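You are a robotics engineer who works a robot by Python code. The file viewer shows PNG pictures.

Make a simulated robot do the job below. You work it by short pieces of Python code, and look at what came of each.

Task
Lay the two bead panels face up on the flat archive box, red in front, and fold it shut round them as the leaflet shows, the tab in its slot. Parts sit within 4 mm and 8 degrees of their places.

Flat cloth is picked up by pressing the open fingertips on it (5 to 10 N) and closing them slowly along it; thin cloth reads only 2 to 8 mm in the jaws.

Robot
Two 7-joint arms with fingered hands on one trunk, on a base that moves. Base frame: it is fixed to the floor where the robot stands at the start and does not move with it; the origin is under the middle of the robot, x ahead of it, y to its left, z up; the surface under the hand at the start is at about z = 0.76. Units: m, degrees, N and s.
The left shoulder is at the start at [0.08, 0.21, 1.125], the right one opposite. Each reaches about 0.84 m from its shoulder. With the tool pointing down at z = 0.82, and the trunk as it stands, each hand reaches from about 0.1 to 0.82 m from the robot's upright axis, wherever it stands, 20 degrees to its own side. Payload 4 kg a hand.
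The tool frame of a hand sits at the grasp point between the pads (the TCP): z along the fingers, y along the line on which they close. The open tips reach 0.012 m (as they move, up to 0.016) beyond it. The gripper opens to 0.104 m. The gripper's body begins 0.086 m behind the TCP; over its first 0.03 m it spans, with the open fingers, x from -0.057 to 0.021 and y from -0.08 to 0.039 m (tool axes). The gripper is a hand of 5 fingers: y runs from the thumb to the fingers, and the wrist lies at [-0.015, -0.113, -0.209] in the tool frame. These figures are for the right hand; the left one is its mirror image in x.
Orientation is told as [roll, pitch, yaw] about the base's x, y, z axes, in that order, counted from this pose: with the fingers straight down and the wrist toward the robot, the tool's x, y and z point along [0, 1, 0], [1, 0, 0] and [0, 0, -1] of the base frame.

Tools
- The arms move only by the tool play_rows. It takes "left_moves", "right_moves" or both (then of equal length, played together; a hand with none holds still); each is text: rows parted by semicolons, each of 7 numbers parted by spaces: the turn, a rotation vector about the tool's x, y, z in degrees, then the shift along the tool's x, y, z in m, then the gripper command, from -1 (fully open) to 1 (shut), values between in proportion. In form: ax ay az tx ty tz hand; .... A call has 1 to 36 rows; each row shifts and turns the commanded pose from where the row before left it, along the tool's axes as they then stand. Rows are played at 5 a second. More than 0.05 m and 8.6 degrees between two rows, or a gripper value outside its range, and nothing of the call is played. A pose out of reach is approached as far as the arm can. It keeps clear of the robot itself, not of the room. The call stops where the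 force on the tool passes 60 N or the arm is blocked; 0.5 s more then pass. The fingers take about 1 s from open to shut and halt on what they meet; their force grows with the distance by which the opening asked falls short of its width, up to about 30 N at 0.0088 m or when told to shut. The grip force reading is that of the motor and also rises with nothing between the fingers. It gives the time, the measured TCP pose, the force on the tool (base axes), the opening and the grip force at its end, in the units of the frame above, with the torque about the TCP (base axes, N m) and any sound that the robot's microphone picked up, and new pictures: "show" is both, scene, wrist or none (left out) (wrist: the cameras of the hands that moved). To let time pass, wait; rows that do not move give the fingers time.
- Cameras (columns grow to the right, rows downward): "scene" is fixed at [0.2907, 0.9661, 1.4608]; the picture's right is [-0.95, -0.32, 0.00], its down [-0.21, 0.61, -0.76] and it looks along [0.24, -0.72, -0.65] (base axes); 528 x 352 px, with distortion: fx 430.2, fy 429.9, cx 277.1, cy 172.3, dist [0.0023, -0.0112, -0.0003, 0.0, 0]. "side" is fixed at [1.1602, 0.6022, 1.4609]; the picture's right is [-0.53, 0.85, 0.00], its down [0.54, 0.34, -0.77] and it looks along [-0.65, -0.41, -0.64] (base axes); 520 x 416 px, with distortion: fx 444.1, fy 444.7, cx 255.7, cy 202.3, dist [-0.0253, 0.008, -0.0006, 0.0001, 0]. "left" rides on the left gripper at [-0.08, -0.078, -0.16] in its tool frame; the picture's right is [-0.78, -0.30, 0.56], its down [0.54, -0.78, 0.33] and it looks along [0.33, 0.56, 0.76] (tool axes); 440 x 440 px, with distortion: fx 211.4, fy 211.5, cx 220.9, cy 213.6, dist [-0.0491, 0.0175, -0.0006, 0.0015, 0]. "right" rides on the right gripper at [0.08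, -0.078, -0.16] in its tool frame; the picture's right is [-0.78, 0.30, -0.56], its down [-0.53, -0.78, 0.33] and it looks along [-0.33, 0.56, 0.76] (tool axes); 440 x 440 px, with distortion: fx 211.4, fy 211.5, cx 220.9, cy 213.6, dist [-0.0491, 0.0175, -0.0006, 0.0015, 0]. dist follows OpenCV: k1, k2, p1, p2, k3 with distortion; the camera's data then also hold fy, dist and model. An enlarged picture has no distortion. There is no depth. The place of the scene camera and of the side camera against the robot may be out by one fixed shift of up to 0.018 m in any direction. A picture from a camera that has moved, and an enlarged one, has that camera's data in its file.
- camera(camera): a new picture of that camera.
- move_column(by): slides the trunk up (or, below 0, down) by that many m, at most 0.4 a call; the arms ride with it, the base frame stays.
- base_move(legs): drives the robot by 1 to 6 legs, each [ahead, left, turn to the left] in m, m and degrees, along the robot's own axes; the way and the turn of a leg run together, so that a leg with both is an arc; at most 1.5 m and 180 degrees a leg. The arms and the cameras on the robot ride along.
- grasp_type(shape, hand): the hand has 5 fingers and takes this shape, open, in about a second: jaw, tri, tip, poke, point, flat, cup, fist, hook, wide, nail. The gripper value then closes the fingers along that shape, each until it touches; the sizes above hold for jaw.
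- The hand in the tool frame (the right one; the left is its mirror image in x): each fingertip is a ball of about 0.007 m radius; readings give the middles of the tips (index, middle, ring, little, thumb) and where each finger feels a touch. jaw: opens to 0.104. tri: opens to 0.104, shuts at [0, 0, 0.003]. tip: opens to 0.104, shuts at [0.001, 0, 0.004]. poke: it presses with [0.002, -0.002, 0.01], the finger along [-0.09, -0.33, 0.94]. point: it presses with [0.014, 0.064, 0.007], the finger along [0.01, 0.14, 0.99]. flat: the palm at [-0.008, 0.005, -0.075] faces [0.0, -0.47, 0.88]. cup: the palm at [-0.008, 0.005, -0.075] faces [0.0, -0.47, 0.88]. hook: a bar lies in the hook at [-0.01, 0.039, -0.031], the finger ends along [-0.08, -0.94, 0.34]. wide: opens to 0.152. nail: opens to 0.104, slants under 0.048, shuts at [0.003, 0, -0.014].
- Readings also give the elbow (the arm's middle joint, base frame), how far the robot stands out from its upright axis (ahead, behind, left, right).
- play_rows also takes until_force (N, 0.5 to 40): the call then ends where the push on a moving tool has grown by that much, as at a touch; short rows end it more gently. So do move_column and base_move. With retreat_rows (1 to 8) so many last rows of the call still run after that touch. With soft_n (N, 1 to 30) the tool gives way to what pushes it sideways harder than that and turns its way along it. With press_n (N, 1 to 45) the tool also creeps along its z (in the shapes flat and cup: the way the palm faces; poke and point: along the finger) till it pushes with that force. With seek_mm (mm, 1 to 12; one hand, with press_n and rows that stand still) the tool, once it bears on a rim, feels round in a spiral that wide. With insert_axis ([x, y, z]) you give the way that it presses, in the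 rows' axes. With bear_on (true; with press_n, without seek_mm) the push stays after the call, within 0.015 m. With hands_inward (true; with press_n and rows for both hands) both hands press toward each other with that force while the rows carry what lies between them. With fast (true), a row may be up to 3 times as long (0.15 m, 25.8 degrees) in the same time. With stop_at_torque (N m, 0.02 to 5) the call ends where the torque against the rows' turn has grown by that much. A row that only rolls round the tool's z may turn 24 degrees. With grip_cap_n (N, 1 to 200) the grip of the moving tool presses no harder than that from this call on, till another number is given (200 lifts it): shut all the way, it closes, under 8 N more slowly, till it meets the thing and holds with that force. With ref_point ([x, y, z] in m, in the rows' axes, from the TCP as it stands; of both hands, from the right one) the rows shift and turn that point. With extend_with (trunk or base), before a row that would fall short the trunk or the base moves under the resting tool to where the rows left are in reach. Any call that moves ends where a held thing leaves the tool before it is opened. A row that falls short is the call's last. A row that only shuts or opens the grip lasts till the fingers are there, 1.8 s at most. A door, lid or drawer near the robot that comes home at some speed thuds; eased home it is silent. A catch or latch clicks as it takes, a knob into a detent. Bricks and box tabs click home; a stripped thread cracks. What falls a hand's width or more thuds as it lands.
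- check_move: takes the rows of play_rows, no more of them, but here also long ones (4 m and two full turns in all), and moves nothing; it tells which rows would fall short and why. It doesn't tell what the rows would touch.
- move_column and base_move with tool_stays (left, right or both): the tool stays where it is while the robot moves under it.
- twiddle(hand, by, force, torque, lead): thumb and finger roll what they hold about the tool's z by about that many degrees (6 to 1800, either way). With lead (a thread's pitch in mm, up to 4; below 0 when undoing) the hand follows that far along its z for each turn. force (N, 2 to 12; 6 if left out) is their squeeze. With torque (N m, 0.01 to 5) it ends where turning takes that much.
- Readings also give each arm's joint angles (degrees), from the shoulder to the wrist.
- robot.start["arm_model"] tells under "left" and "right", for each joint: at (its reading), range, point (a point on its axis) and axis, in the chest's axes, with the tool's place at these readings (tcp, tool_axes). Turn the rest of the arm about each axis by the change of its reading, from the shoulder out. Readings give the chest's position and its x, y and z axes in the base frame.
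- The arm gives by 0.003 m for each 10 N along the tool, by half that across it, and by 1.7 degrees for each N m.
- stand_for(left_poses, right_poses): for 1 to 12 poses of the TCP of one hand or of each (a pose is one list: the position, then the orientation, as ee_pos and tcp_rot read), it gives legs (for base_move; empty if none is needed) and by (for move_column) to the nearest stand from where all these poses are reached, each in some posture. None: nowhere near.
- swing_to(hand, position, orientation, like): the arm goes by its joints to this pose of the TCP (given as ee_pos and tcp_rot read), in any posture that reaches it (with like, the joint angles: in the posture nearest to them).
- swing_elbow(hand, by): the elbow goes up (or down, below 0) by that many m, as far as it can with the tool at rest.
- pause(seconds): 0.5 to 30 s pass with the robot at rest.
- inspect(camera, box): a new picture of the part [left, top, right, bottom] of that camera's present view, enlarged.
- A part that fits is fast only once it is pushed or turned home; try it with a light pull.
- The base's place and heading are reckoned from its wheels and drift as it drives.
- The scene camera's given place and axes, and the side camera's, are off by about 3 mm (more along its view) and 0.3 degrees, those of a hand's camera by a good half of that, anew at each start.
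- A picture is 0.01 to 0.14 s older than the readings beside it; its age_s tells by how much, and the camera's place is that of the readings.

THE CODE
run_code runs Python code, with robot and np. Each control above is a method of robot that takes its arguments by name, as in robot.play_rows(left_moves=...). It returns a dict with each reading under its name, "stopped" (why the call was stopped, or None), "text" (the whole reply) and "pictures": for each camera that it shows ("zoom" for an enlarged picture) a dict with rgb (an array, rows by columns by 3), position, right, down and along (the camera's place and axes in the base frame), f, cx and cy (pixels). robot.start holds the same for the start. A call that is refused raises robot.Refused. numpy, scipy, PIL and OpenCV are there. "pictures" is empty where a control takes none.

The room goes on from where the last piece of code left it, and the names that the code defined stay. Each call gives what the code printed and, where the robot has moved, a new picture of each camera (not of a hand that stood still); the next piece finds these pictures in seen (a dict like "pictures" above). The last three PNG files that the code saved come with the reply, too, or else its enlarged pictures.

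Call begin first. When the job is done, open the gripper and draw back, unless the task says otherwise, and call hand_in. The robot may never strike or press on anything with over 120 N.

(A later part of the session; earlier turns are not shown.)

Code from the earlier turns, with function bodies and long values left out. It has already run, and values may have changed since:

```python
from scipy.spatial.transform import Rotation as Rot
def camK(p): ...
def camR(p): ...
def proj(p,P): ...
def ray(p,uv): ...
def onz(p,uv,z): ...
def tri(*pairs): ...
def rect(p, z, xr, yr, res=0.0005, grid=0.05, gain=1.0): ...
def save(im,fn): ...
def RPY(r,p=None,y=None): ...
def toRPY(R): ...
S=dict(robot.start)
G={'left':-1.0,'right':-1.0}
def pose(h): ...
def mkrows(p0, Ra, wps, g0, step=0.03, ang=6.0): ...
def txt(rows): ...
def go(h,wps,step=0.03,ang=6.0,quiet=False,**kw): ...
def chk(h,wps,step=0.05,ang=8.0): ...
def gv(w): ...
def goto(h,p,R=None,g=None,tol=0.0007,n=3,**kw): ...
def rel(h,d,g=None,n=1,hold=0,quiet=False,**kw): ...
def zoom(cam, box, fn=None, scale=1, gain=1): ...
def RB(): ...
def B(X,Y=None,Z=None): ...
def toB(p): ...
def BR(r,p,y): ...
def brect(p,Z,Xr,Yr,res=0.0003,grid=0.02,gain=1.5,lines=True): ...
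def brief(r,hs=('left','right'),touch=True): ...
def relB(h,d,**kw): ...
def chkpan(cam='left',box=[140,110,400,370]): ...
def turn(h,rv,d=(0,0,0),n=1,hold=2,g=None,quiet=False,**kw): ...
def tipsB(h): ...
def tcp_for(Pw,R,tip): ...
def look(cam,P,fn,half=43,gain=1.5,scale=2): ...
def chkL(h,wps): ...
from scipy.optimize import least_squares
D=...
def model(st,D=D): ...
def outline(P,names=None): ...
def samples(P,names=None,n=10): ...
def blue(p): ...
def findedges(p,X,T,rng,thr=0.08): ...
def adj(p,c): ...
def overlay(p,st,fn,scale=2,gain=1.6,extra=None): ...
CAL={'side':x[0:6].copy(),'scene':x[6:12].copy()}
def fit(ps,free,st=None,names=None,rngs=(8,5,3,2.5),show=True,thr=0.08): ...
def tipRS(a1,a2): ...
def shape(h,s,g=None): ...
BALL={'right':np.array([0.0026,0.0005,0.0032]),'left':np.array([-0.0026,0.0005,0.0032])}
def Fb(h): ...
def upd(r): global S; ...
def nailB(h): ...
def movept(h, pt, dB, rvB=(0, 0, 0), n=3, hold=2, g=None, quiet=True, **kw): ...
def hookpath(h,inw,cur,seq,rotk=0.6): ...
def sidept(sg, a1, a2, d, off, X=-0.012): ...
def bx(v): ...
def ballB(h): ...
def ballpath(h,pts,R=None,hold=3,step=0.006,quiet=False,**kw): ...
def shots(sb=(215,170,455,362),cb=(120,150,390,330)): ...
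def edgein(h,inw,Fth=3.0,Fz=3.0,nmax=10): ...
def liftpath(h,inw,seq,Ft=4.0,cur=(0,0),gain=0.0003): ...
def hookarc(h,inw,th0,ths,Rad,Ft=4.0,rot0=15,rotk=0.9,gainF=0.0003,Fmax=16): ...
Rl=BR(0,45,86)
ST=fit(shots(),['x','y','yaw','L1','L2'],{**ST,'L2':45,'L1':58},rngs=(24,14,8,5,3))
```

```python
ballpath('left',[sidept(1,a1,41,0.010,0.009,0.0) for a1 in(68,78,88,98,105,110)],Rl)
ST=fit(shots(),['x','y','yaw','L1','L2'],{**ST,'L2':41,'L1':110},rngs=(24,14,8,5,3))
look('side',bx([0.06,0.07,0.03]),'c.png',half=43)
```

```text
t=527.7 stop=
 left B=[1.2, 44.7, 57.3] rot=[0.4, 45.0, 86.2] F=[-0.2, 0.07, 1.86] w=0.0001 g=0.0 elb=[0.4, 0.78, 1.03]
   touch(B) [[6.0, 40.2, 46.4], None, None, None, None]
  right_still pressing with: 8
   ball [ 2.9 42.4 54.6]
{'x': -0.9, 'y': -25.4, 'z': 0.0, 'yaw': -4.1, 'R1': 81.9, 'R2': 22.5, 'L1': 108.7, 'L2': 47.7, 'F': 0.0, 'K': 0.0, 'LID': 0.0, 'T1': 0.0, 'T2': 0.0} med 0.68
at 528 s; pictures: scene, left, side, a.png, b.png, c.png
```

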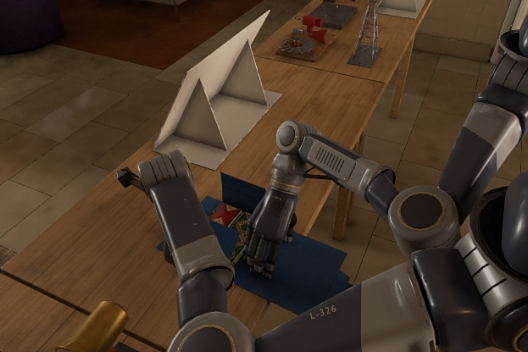

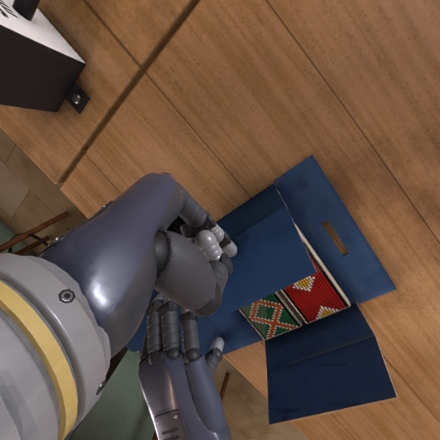

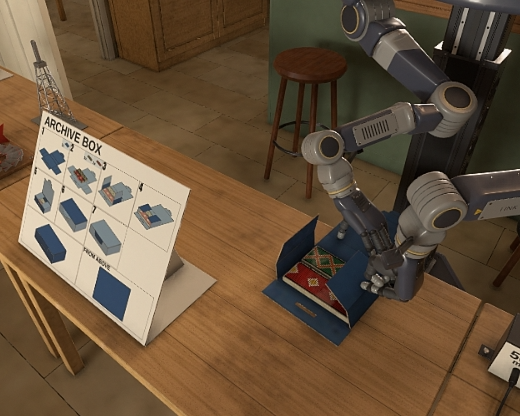

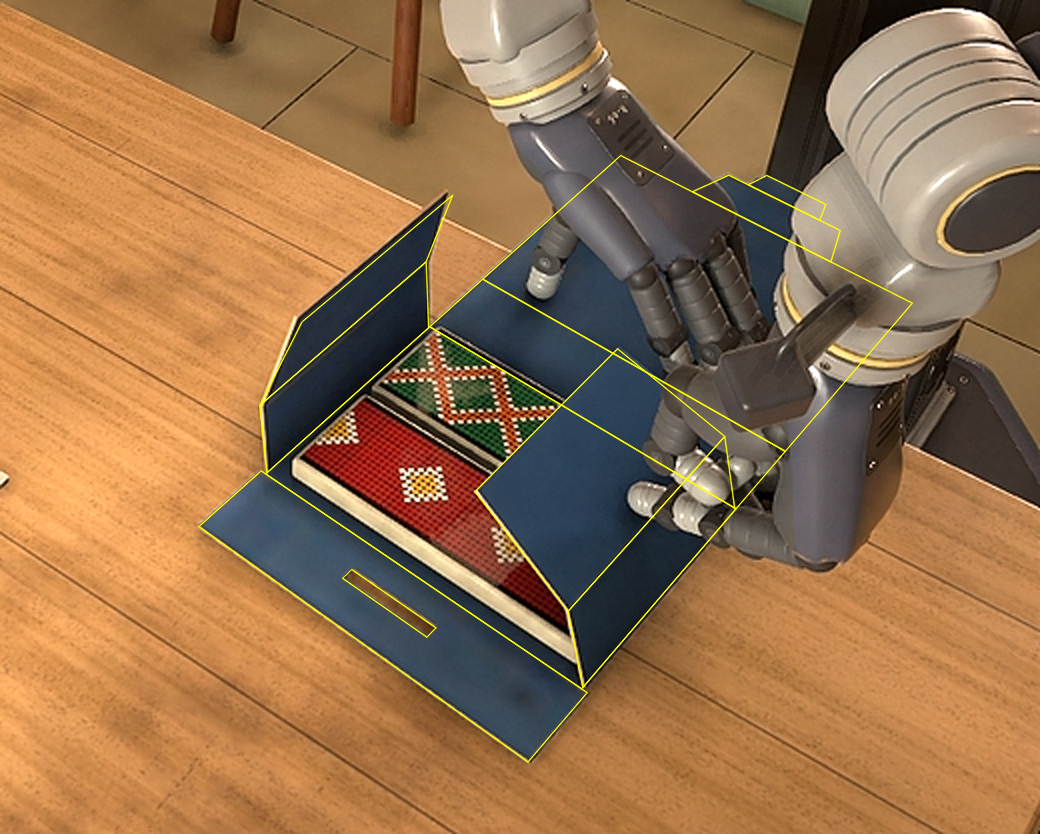

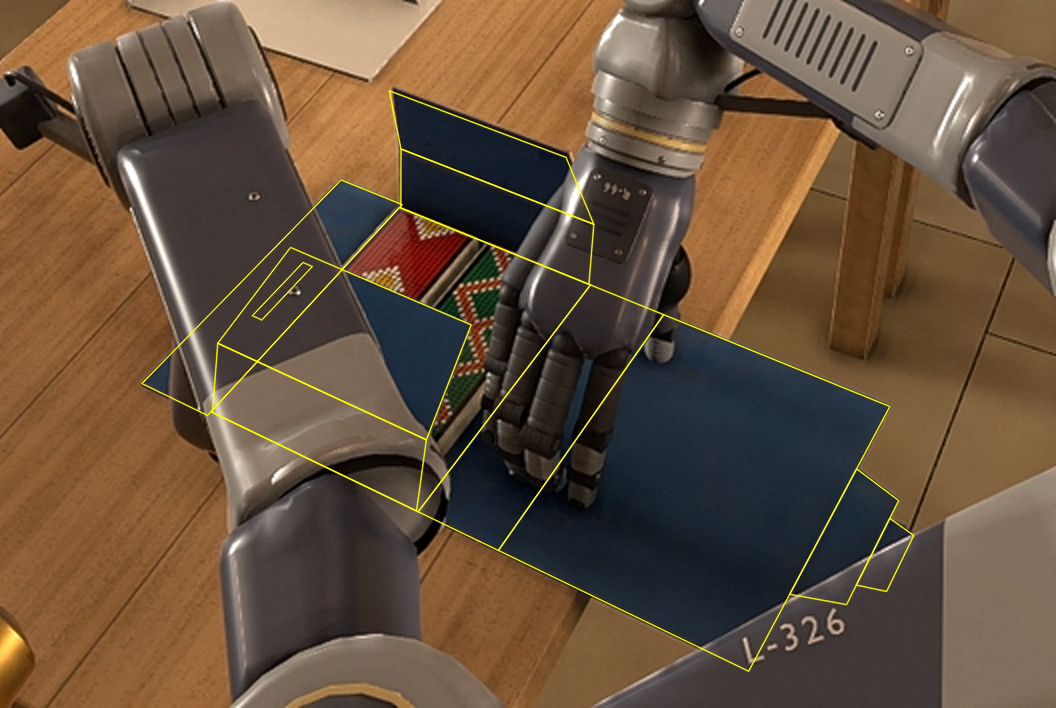

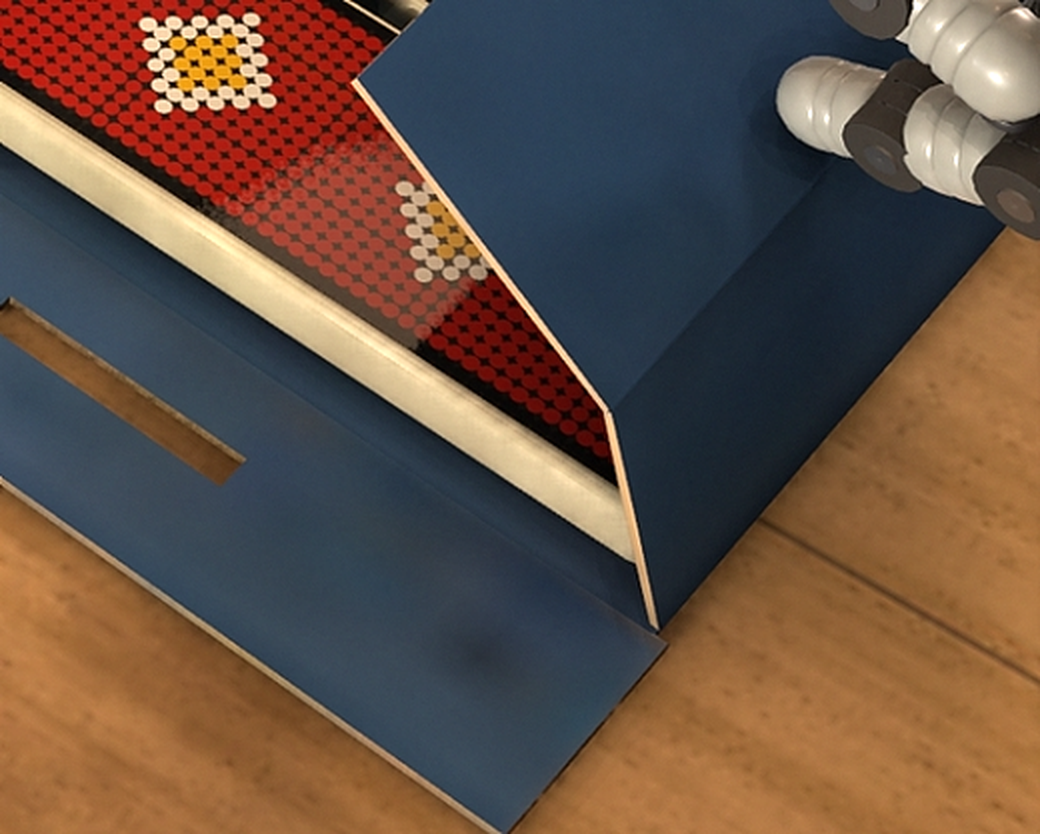

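```python
ballpath('left',[sidept(1,112,44,0.010,0.009,0.0)],Rl,quiet=True)
upd(robot.pause(seconds=8))
ballpath('left',[sidept(1,a1,41,0.010,0.009,0.0) for a1 in(102,92,82,72)]+[bx([0,0.13,0.07])],Rl,quiet=True)
go('left',[(tcp_for(bx([-0.02,0.15,0.14]),BR(0,10,60),BALL['left']),BR(0,10,60),None),(tcp_for(bx([-0.05,0.17,0.14]),BR(0,-30,-4),BALL['left']),BR(0,-30,-4),None)])
relB('right',[0,0,0.03],n=4,quiet=True); relB('right',[-0.02,0,0.10],n=4,quiet=True)
go('right',[(B(-0.13,-0.17,0.17),BR(0,-10,20),None)],quiet=True)
shape('right','poke',1)
go('right',[(tcp_for(bx([-0.05,-0.15,0.15]),BR(0,-30,-4),BALL['right']),BR(0,-30,-4),None)])
ST=fit(shots(),['x','y','yaw','L1','L2','R1','R2'],{**ST,'L2':42,'L1':85},rngs=(24,14,8,5,3))
```

```text
t=545.3 stop=
 left B=[-39.9, 152.1, 141.6] rot=[0.4, -30.4, -4.1] F=[0.1, 0.01, 0.3] w=0.0001 g=0.1 elb=[0.31, 0.91, 1.16]
  right_still pressing with: 8
t=554.8 stop=
 right B=[-64.7, -174.1, 151.4] rot=[0.5, -30.1, -4.2] F=[0.39, 0.14, -0.1] w=0.0001 g=0.1 elb=[0.13, 0.53, 1.05]
  stops so far: 1
{'x': -0.8, 'y': -25.3, 'z': 0.0, 'yaw': -4.1, 'R1': 81.3, 'R2': 22.2, 'L1': 76.0, 'L2': 54.0, 'F': 0.0, 'K': 0.0, 'LID': 0.0, 'T1': 0.0, 'T2': 0.0} med 0.4
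at 555 s; pictures: scene, right, left, side, a.png, b.png
```

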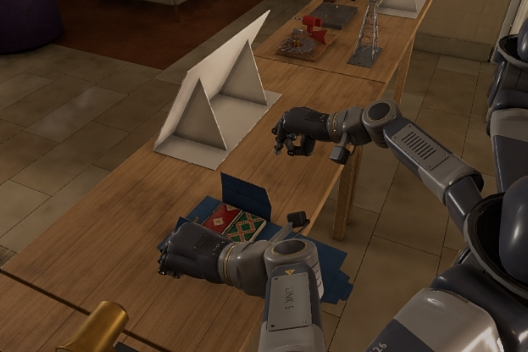

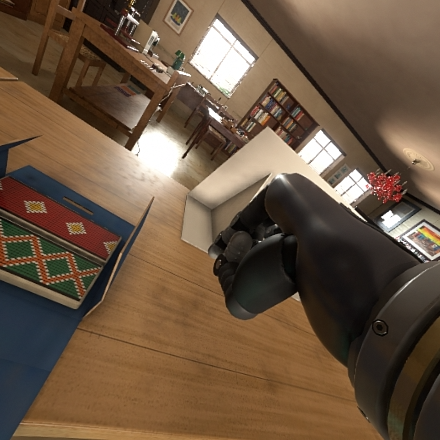

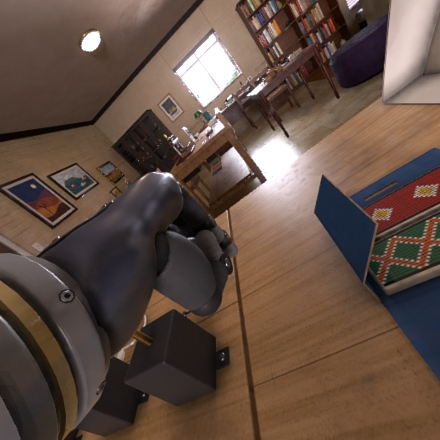

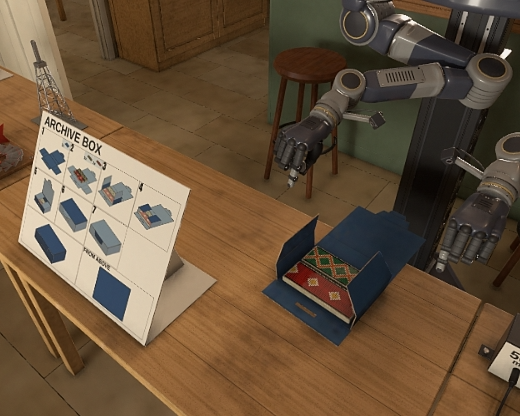

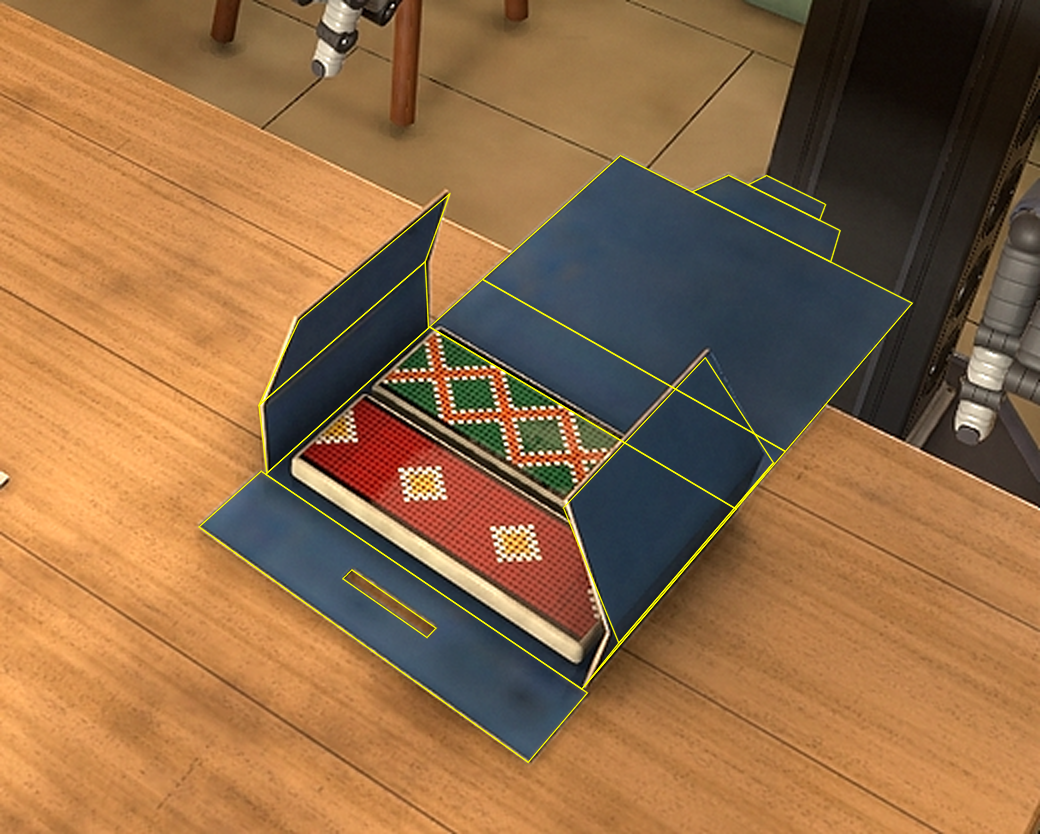

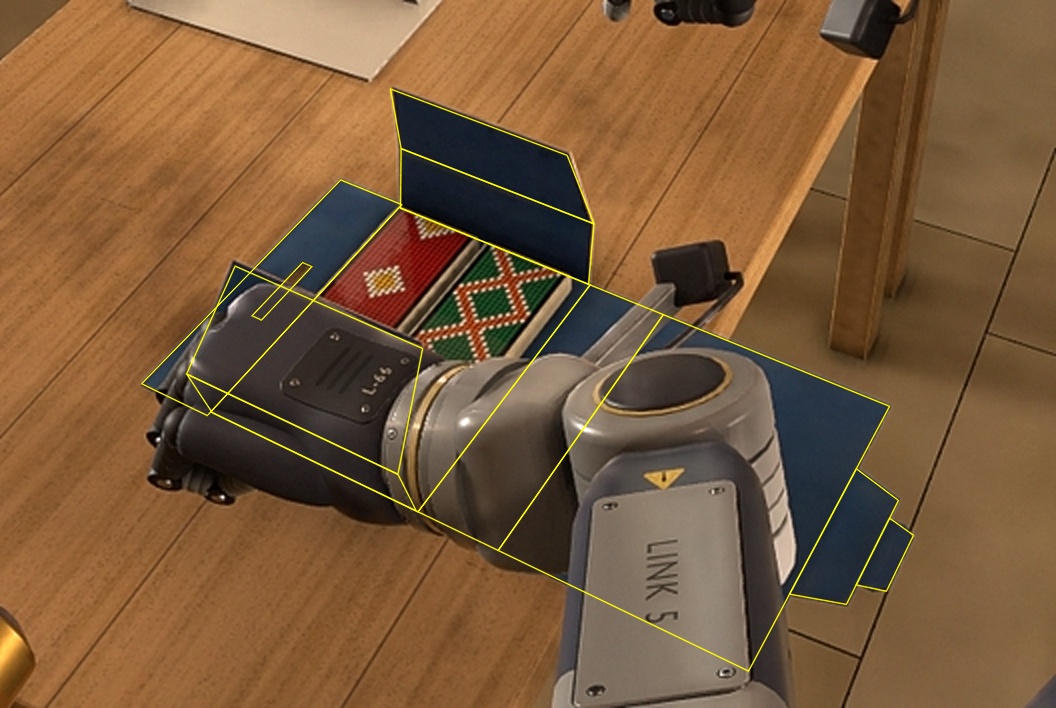

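```python
r=upd(robot.pause(seconds=1)); print(r['text'])
import os; print(sorted(os.listdir('.'))[-12:])
```

```text
t: 555.8
left_ee_pos: [0.5702, 0.5943, 0.9018]
left_tcp_rot: [0.3, -30.3, -9.9]
left_wrist_force: [0.2, -0.4, -0.9]
left_mean force: [0.22, 0.3, -0.06]
left_moment: [-0.01, -0.02, -0.01]
left_width: 0.0001
left_grasp_force: 0.1
left_shape: poke
left_fingertips: [[-0.0032, -0.0008, 0.003], [0.0075, -0.0028, -0.0478], [0.0259, -0.0074, -0.0547], [0.0371, -0.0093, -0.063], [-0.0062, -0.004, -0.0402]]
left_joint angles: [59.2, 95.0, -119.2, 124.6, -2.1, -58.0, 107.8]
left_elbow: [0.3125, 0.9104, 1.1552]
right_ee_pos: [0.5113, 0.2719, 0.9113]
right_tcp_rot: [0.3, -29.9, -10.1]
right_wrist_force: [-0.3, -0.5, 0.9]
right_mean force: [-0.01, 0.01, -0.31]
right_moment: [0.01, 0.0, -0.01]
right_width: 0.0001
right_grasp_force: 0.0
right_shape: poke
right_fingertips: [[0.002, 0.0008, 0.0028], [-0.0092, -0.0036, -0.047], [-0.025, -0.0068, -0.0552], [-0.038, -0.0091, -0.0608], [0.0062, -0.0027, -0.0412]]
right_joint angles: [-87.1, 74.3, 106.4, 127.4, -8.3, -43.5, -68.5]
right_elbow: [0.1292, 0.5307, 1.0432]
trunk travel left (down, up): [-0.495, 0.345]
robot x, y, heading: [0.0452, 0.4585, -6.8]
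stands out: [0.535, 0.27, 0.549, 0.277]
chest position: [0.0461, 0.461, 1.1209]
chest axes: [[0.9932, -0.1166, -0.0019], [0.1166, 0.9932, -0.0013], [0.002, 0.0011, 1.0]]
stops so far: 1
['.link', '.mark', '.new', '.shown', 'a.png', 'b.png', 'c.png', 'now.json', 'pics', 'printed.txt', 'x.png']
at 556 s; pictures: scene, side
```

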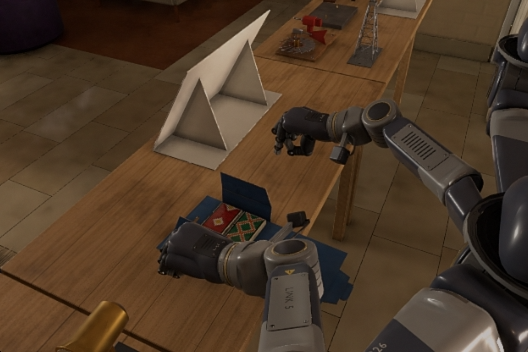

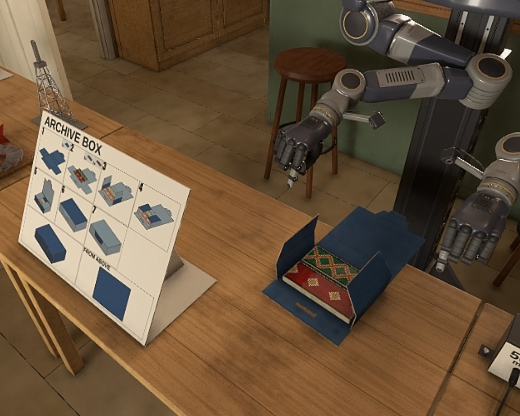

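```python
def upd(r):
    global S
    if 'left_ee_pos' in r: S={k:v for k,v in r.items() if k!='pictures'}
    if r.get('stopped') and 'as much as was asked' not in r['stopped']: print('!! STOP:',r['stopped'])
    for k in r:
        if 'out of reach' in k or 'sound' in k or 'heard' in k: print('!!',k,r[k])
    return r
AM=robot.start['arm_model']
def fk(h,q):
    m=AM[h]; R=np.eye(3); t=np.zeros(3); pts=[]
    for i in range(7):
        pt=np.array(m['point'][i]); ax=np.array(m['axis'][i]); pts.append(R@pt+t)
        Ri=Rot.from_rotvec(ax/np.linalg.norm(ax)*np.radians(q[i]-m['at'][i])).as_matrix()
        t=R@(pt-Ri@pt)+t; R=R@Ri
    C=np.array(S['chest axes']).T; c=np.array(S['chest position'])
    return C@(R@np.array(m['tcp'])+t)+c, C@R@np.array(m['tool_axes']).T, np.array(pts)@C.T+c
def ik(h,p,R,q0,elb=None,w=0.02):
    lo,hi=np.array(AM[h]['range']).T
    def f(q):
        pp,RR,pts=fk(h,q); r=[(pp-p)*100,Rot.from_matrix(RR.T@R).as_rotvec()*30]
        r.append((pts[3]-elb)*w*100 if elb is not None else (q-np.array(q0))*0.001)
        return np.concatenate(r)
    s=least_squares(f,np.clip(q0,lo+2.1,hi-2.1),bounds=(lo+2,hi-2)); pp,RR,pts=fk(h,s.x)
    return s.x,np.linalg.norm(pp-p),np.degrees(np.linalg.norm(Rot.from_matrix(RR.T@R).as_rotvec())),pts
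for h in('left','right'):
    p,R,pts=fk(h,S[h+'_joint angles']); print(h,p.round(3),S[h+'_ee_pos'],toRPY(R).round(1),pts[3].round(3),S[h+'_elbow'])
p,R=pose('right')
for e in([0.2,0.0,1.0],[0.15,0.1,0.9],[0.1,0.25,0.85]):
    q,e1,e2,pts=ik('right',p,R,[40,50,-40,110,40,-80,20],np.array(e)); print(q.round(0),round(e1,4),round(e2,1),pts[3].round(2),pts[5].round(2))
```

```text
left [0.569 0.593 0.903] [0.5702, 0.5943, 0.9018] [  0.5 -30.4 -10.1] [0.315 0.906 1.157] [0.3125, 0.9104, 1.1552]
right [0.51  0.27  0.914] [0.5113, 0.2719, 0.9113] [  0.3 -30.2 -10.1] [0.128 0.531 1.045] [0.1292, 0.5307, 1.0432]
[  50.   63. -102.  127.   -4.  -84.   80.] 0.0 0.0 [0.23 0.01 0.99] [0.31 0.29 1.04]
[ 54.  34. -89. 127. -15. -79.  51.] 0.0 0.0 [0.16 0.09 0.87] [0.31 0.29 1.04]
[-37.   5.  17. 127. -23. -68.  17.] 0.0 0.0 [0.1  0.25 0.82] [0.31 0.29 1.04]
at 556 s; pictures: none, as the robot has not moved
```

```python
r=upd(robot.swing_elbow(hand='right',by=-0.30)); print(S['right_elbow'],S['right_joint angles'])
r=upd(robot.swing_elbow(hand='left',by=-0.15)); print(S['left_elbow'],S['left_joint angles'])
```

```text
!! right hand out of reach, approached as far as the arm can row 1
[0.0984, 0.2856, 0.8234] [-74.4, 9.4, 57.9, 127.4, -23.7, -65.9, 10.7]
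[0.2561, 0.9186, 1.0149] [70.1, 68.7, -105.4, 124.6, 1.2, -57.6, 74.0]
at 559 s; pictures: scene, side
```

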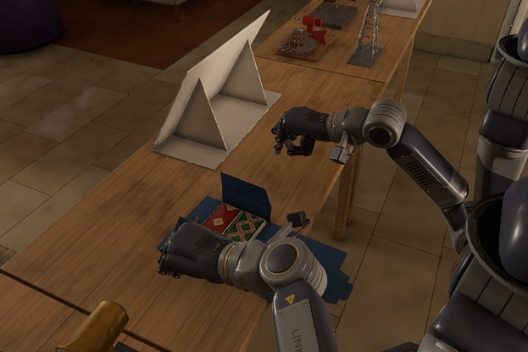

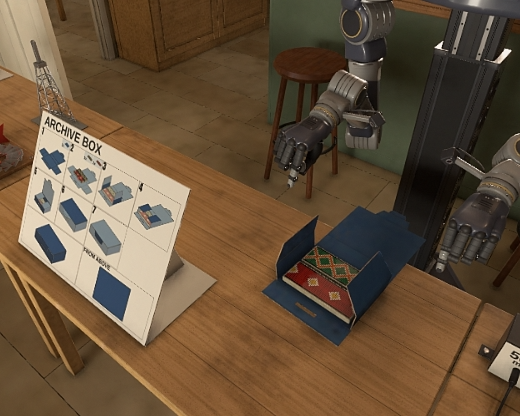

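```python
p,R=pose('right'); q0=np.array(S['right_joint angles'])
q,e1,e2,pts=ik('right',p,R,[40,15,-60,127,-20,-70,25],np.array([0.13,0.14,0.84])); print(q.round(0),e1,e2,pts[3].round(2))
dev=[toB(fk('right',q0+(q-q0)*t)[0])-toB(p) for t in np.linspace(0,1,7)]; print((np.array(dev)*1000).round(0))
if np.abs(dev).max()<0.06:
    r=upd(robot.swing_to(hand='right',position=list(p),orientation=list(S['right_tcp_rot']),like=[float(v) for v in q])); brief(r,('right',)); print(S['right_joint angles'])
```

```text
[ 51.  21. -80. 127. -19. -76.  38.] 4.1201825530654855e-06 0.000622125314652104 [0.14 0.14 0.84]
[[-3. -1.  3.]
 [ 7. 16. 30.]
 [16. 26. 55.]
 [21. 29. 69.]
 [22. 26. 67.]
 [16. 17. 44.]
 [-0. -0. -0.]]
at 559 s; pictures: none, as the robot has not moved
```

```python
r=upd(robot.swing_to(hand='right',position=[float(v) for v in p],orientation=[float(v) for v in S['right_tcp_rot']],like=[float(v) for v in q])); brief(r,('right',)); print(S['right_joint angles'])
def wshot(h,P=None,half=110):
    P=bx([0,0,0.04]) if P is None else P
    c=robot.camera(camera=h)['pictures'][h]; u=proj(c,P)
    x0=np.clip(u[0]-half,0,440-2*half); y0=np.clip(u[1]-half,0,440-2*half)
    return zoom(h,[x0,y0,x0+2*half,y0+2*half])
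ps=shots((235,185,415,329),(150,160,330,280))
ST=fit(ps+[wshot('left',bx([0,0.08,0.05]),70)],['L1','L2'],{**ST,'L2':43,'L1':85},names=['L1','L2'],rngs=(6,5,3))
```

```text
t=564.4 stop=
 right B=[-65.1, -174.4, 150.9] rot=[0.0, -30.1, -3.8] F=[-0.45, 0.46, 0.4] w=0.0001 g=0.1 elb=[0.21, 0.02, 0.95]
  stops so far: 1
[52.5, 54.2, -98.4, 127.4, -8.0, -83.4, 70.6]
{'x': -0.8, 'y': -25.3, 'z': 0.0, 'yaw': -4.1, 'R1': 81.3, 'R2': 22.2, 'L1': 83.4, 'L2': 41.8, 'F': 0.0, 'K': 0.0, 'LID': 0.0, 'T1': 0.0, 'T2': 0.0} med 0.73
at 564 s; pictures: scene, side, a.png, b.png, c.png
```

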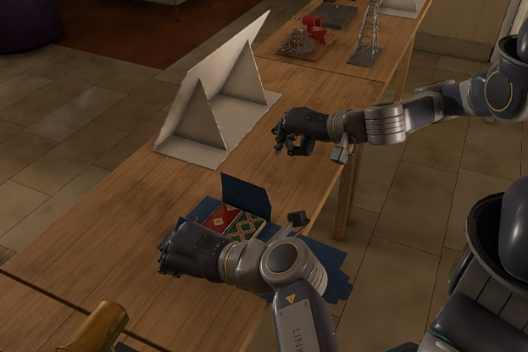

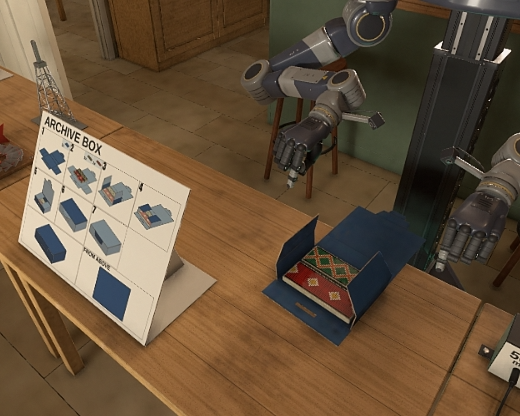

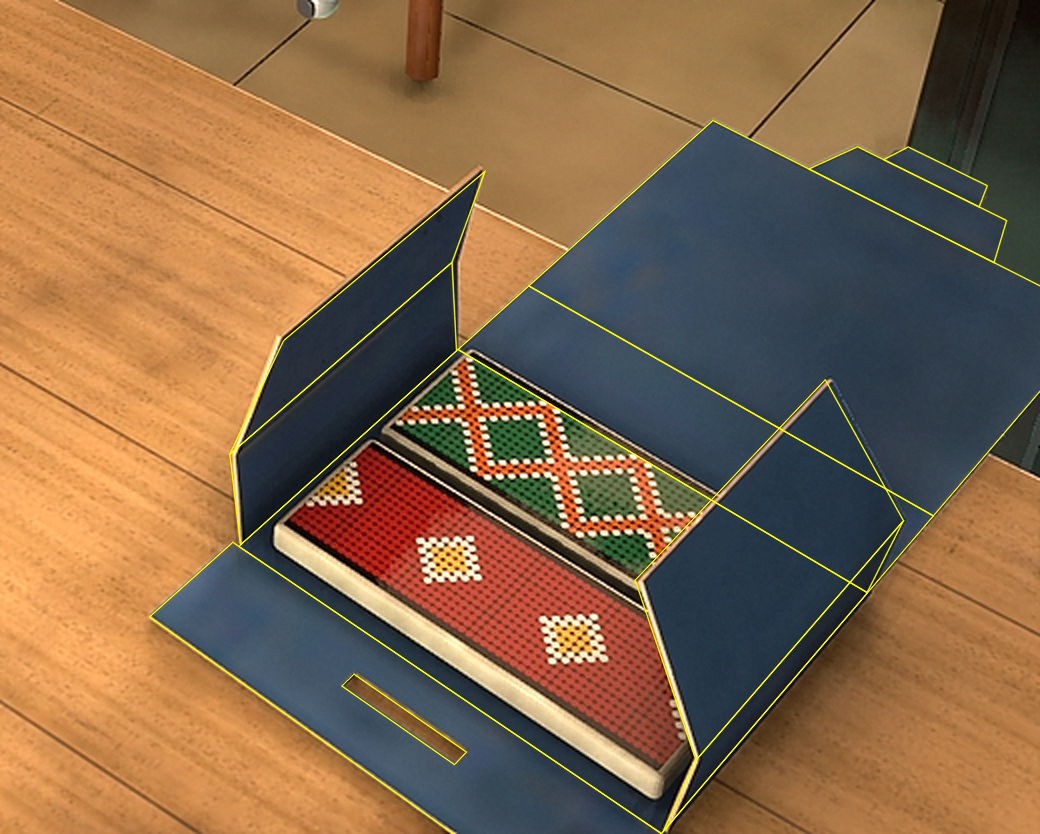

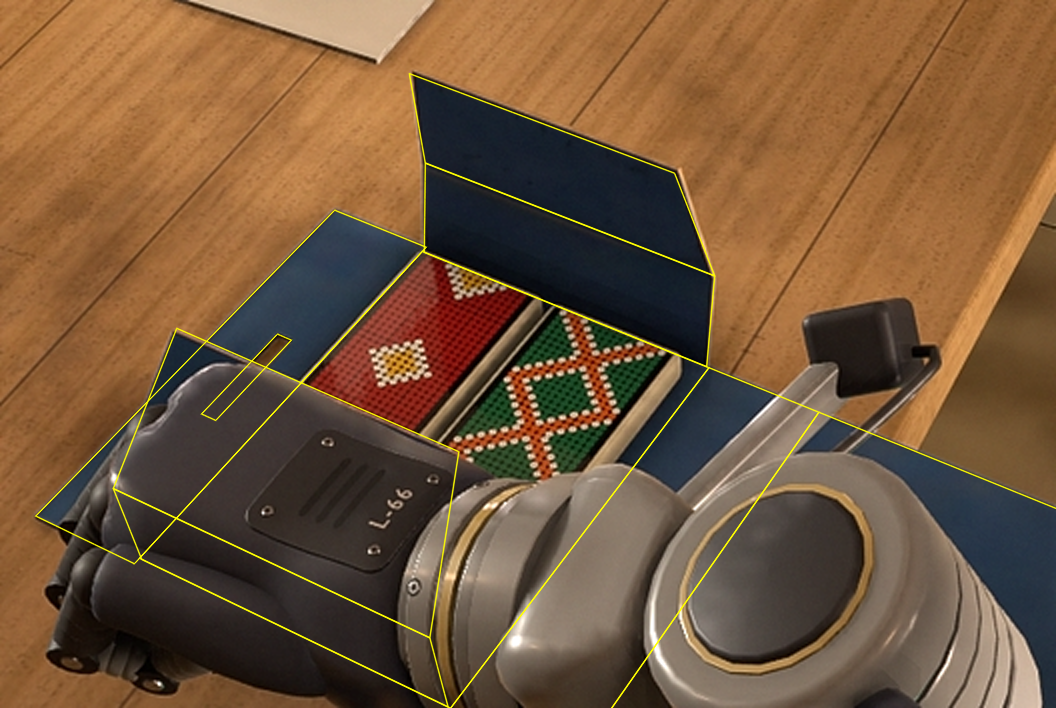

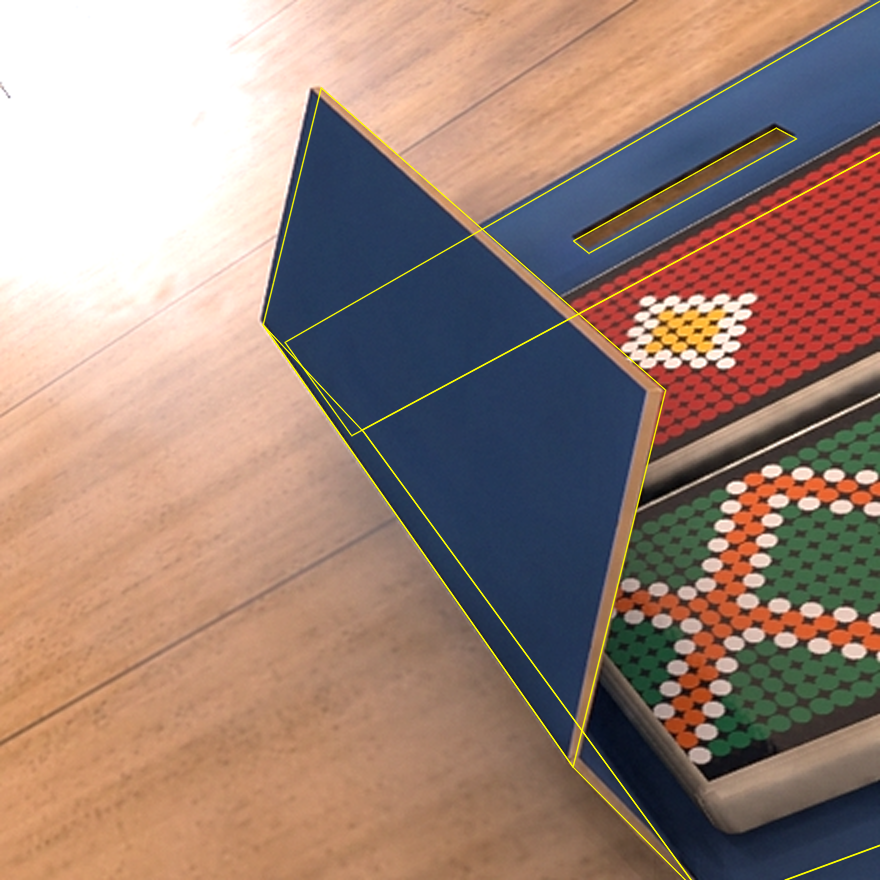

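```python
relB('left',[-0.02,0.02,0],n=2,quiet=True)
Rv=BR(0,-30,-4)
def edgept(sg,a1,a2,up=0.007,out=0.002,X=0.0):
    return sidept(sg,a1,a2,D['sf'],0.001,X)+np.array([0,0,up])+sg*out*(bx([0,1,0])-bx([0,0,0]))
ballpath('right',[edgept(-1,81.3,22.2,0.03),edgept(-1,81.3,22.2,0.011)],Rv,step=0.01)
ballpath('right',[edgept(-1,81.3,22.2,0.007),edgept(-1,84,28),edgept(-1,87,36),edgept(-1,89,44)],Rv,step=0.003)
def shots(sb=(225,175,425,335),cb=(140,145,350,285)):
    return [adj(zoom('side',sb),CAL['side']),adj(zoom('scene',cb),CAL['scene'])]
ST=fit(shots(),['R1','R2'],{**ST,'R2':44,'R1':89},names=['R1','R2'],rngs=(14,8,5,3))
```

```text
t=568.0 stop=
 right B=[-10.5, -108.4, 117.5] rot=[0.0, -30.1, -3.8] F=[0.07, 0.23, -0.35] w=0.0001 g=0.1 elb=[0.27, 0.07, 0.94]
  stops so far: 1
   ball [  -8.3 -106.5  115.5]
t=572.0 stop=
 right B=[-5.3, -80.0, 100.5] rot=[0.6, -29.7, -4.6] F=[-0.1, -0.21, -0.23] w=0.0001 g=0.0 elb=[0.28, 0.1, 0.93]
  stops so far: 1
   ball [ -3.1 -78.1  98.5]
{'x': -0.8, 'y': -25.3, 'z': 0.0, 'yaw': -4.1, 'R1': 107.3, 'R2': 15.0, 'L1': 83.4, 'L2': 41.8, 'F': 0.0, 'K': 0.0, 'LID': 0.0, 'T1': 0.0, 'T2': 0.0} med 0.61
at 572 s; pictures: scene, right, left, side, a.png, b.png
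```

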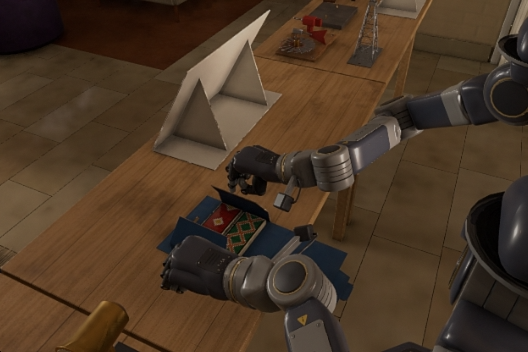

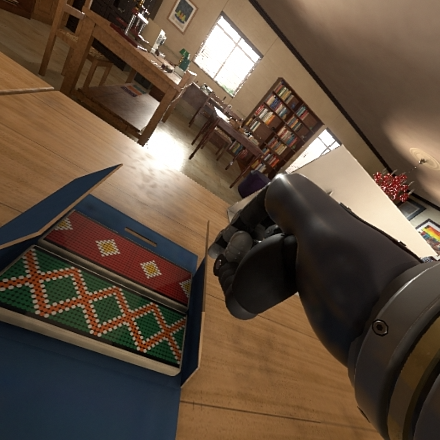

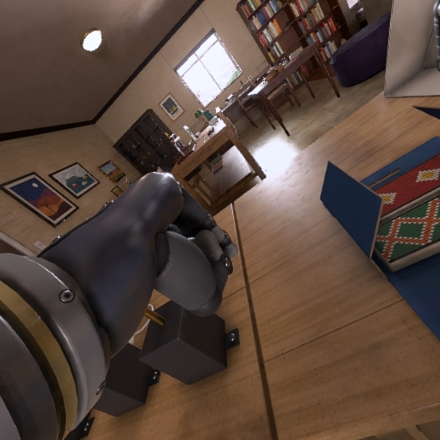

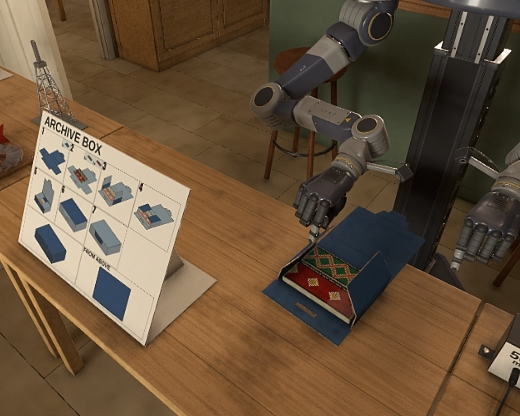

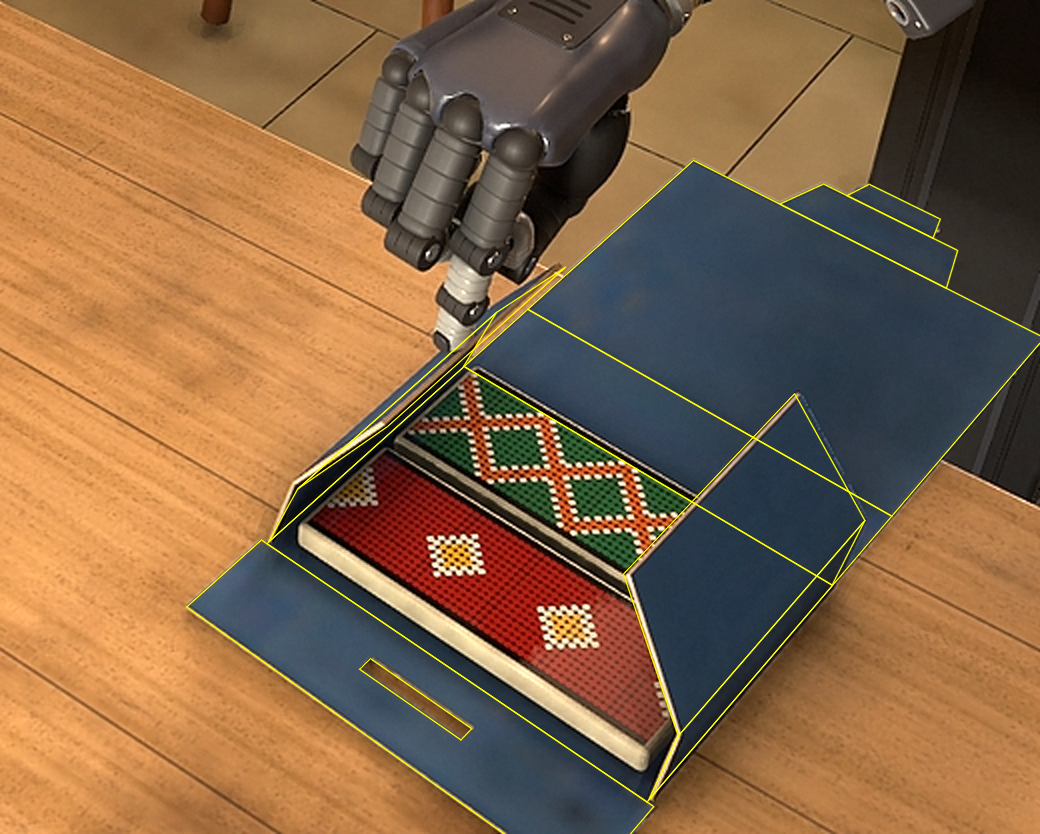

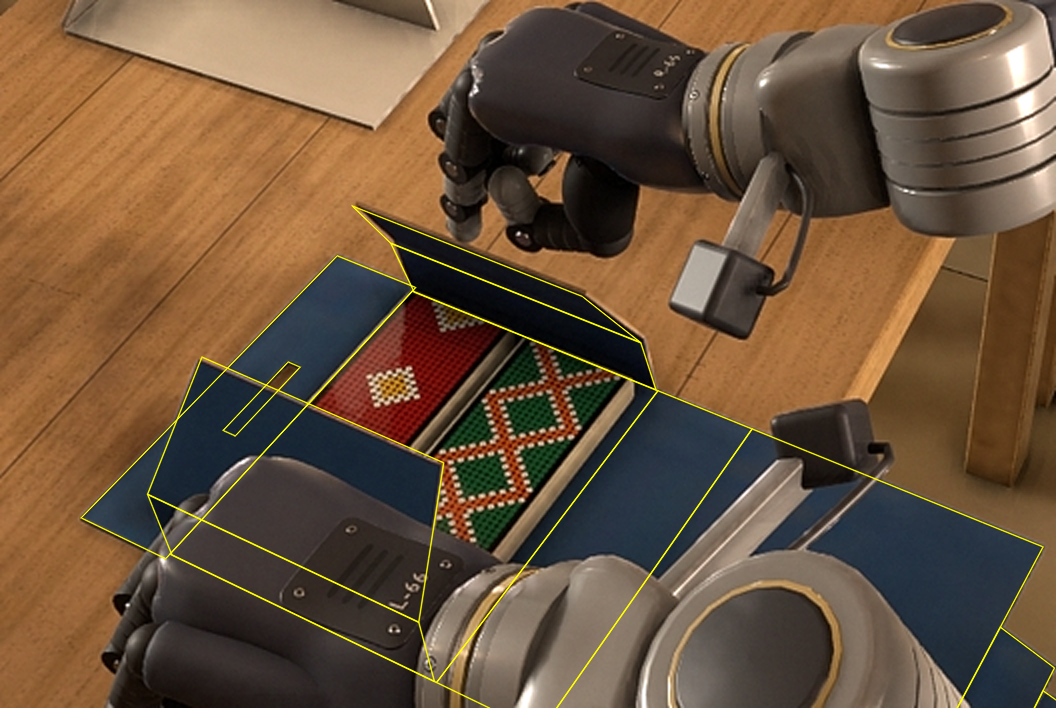

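```python
ballpath('right',[edgept(-1,86,34,0.012),edgept(-1,81.3,22.2,0.02)],Rv,step=0.004,quiet=True)
ST=fit(shots(),['R1','R2'],{**ST,'R2':22,'R1':82},names=['R1','R2'],rngs=(8,5,3),show=False)
a1,a2=ST['R1'],ST['R2']
ballpath('right',[edgept(-1,a1,a2,0.011,-0.001)],Rv,step=0.004)
print('edge',toB(edgept(-1,a1,a2,0,0))*1000)
relB('right',[0,0,-0.007],n=7,hold=2,until_force=1.2); relB('right',[0,0,0],hold=3); print(ballB('right'))
look('side',edgept(-1,a1,a2,0,0),'a.png',half=36); look('right',edgept(-1,a1,a2,0,0),'b.png',half=50,gain=2)
```

```text
{'x': -0.8, 'y': -25.3, 'z': 0.0, 'yaw': -4.1, 'R1': 83.0, 'R2': 20.4, 'L1': 83.4, 'L2': 41.8, 'F': 0.0, 'K': 0.0, 'LID': 0.0, 'T1': 0.0, 'T2': 0.0} med 1.06
t=576.4 stop=
 right B=[-10.8, -108.0, 117.8] rot=[0.1, -29.7, -3.9] F=[0.11, -0.07, 0.06] w=0.0001 g=0.1 elb=[0.27, 0.08, 0.94]
  stops so far: 1
   ball [  -9.7 -106.5  115. ]
edge [  -6.47270507 -105.22859449  103.9215997 ]
t=578.5 stop=stopped in row 8 (right hand): the force on the tool changed by as much as was asked; the commanded pose now l
 right B=[-9.7, -107.3, 111.5] rot=[-0.0, -29.7, -3.9] F=[-0.51, -0.86, 1.6] w=0.0001 g=0.1 elb=[0.27, 0.08, 0.93]
   touch(B) [[-8.4, -107.2, 104.1], None, None, None, None]
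  stops so far: 1
  stopped in row 8 (right hand): the force on the tool changed by as much as was asked; the commanded pose now lies on the row's line, as far along as the tool got
t=579.4 stop=
 right B=[-9.7, -107.3, 111.6] rot=[-0.0, -29.7, -3.9] F=[0.27, 0.1, 0.53] w=0.0001 g=0.1 elb=[0.27, 0.08, 0.94]
   touch(B) [[-8.1, -107.2, 102.5], None, None, None, None]
  stops so far: 1
[  -8.70733227 -105.7535815   108.78369341]
at 579 s; pictures: scene, right, side, a.png, b.png
```

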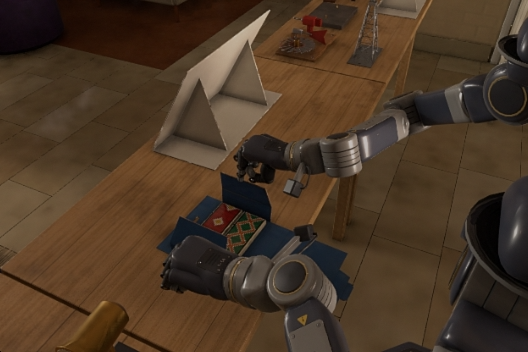

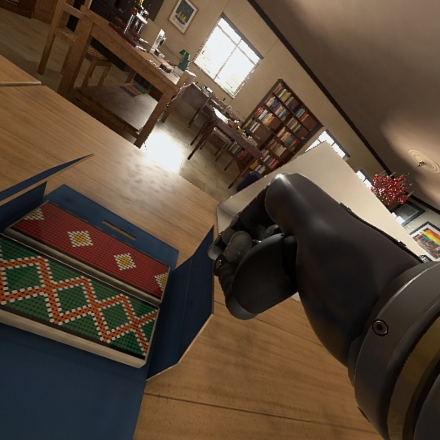

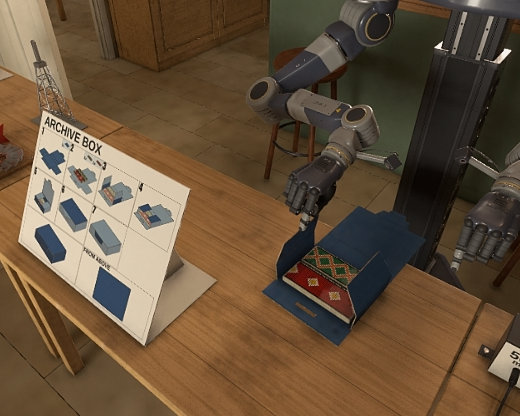

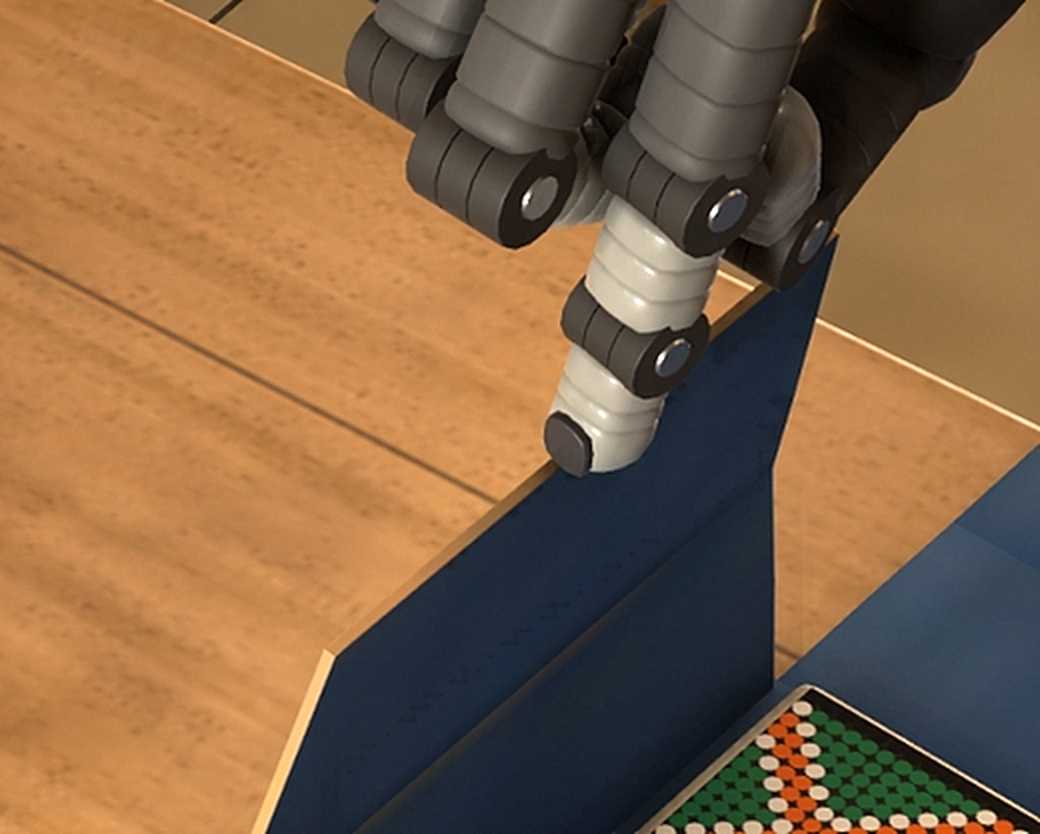

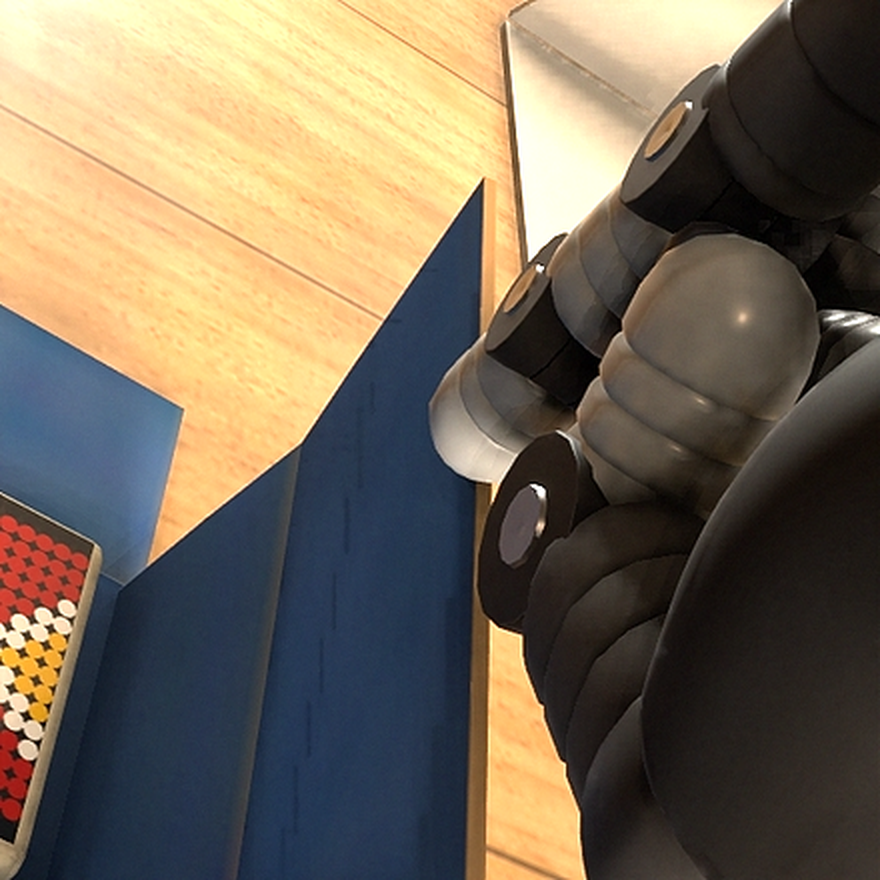

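```python
def relpath(h,pts,step=0.003,hold=3,quiet=False):
    p,R=pose(h); pts=np.array(pts); wps=[(p+q-pts[0],R,None) for q in pts[1:]]
    rows=mkrows(p,R,wps,G[h],step,4)+[[0]*6+[G[h]]]*hold
    for i in range(0,len(rows),36): r=upd(robot.play_rows(**{h+'_moves':txt(rows[i:i+36])}))
    if not quiet: brief(r,(h,)); print('   ball',ballB(h).round(1))
relpath('right',[edgept(-1,a,b) for a,b in((83,21),(79,31),(80,40))])
ST=fit(shots(),['R1','R2'],{**ST,'R2':40,'R1':81},names=['R1','R2'],rngs=(10,8,5,3))
```

```text
t=581.3 stop=
 right B=[-7.9, -92.7, 104.0] rot=[-0.0, -29.7, -3.9] F=[-0.13, -0.22, 0.01] w=0.0001 g=0.1 elb=[0.27, 0.09, 0.93]
  stops so far: 1
   ball [ -5.  -89.8 102.2]
{'x': -0.8, 'y': -25.3, 'z': 0.0, 'yaw': -4.1, 'R1': 81.9, 'R2': 34.1, 'L1': 83.4, 'L2': 41.8, 'F': 0.0, 'K': 0.0, 'LID': 0.0, 'T1': 0.0, 'T2': 0.0} med 1.46
at 581 s; pictures: scene, right, side, a.png, b.png
```

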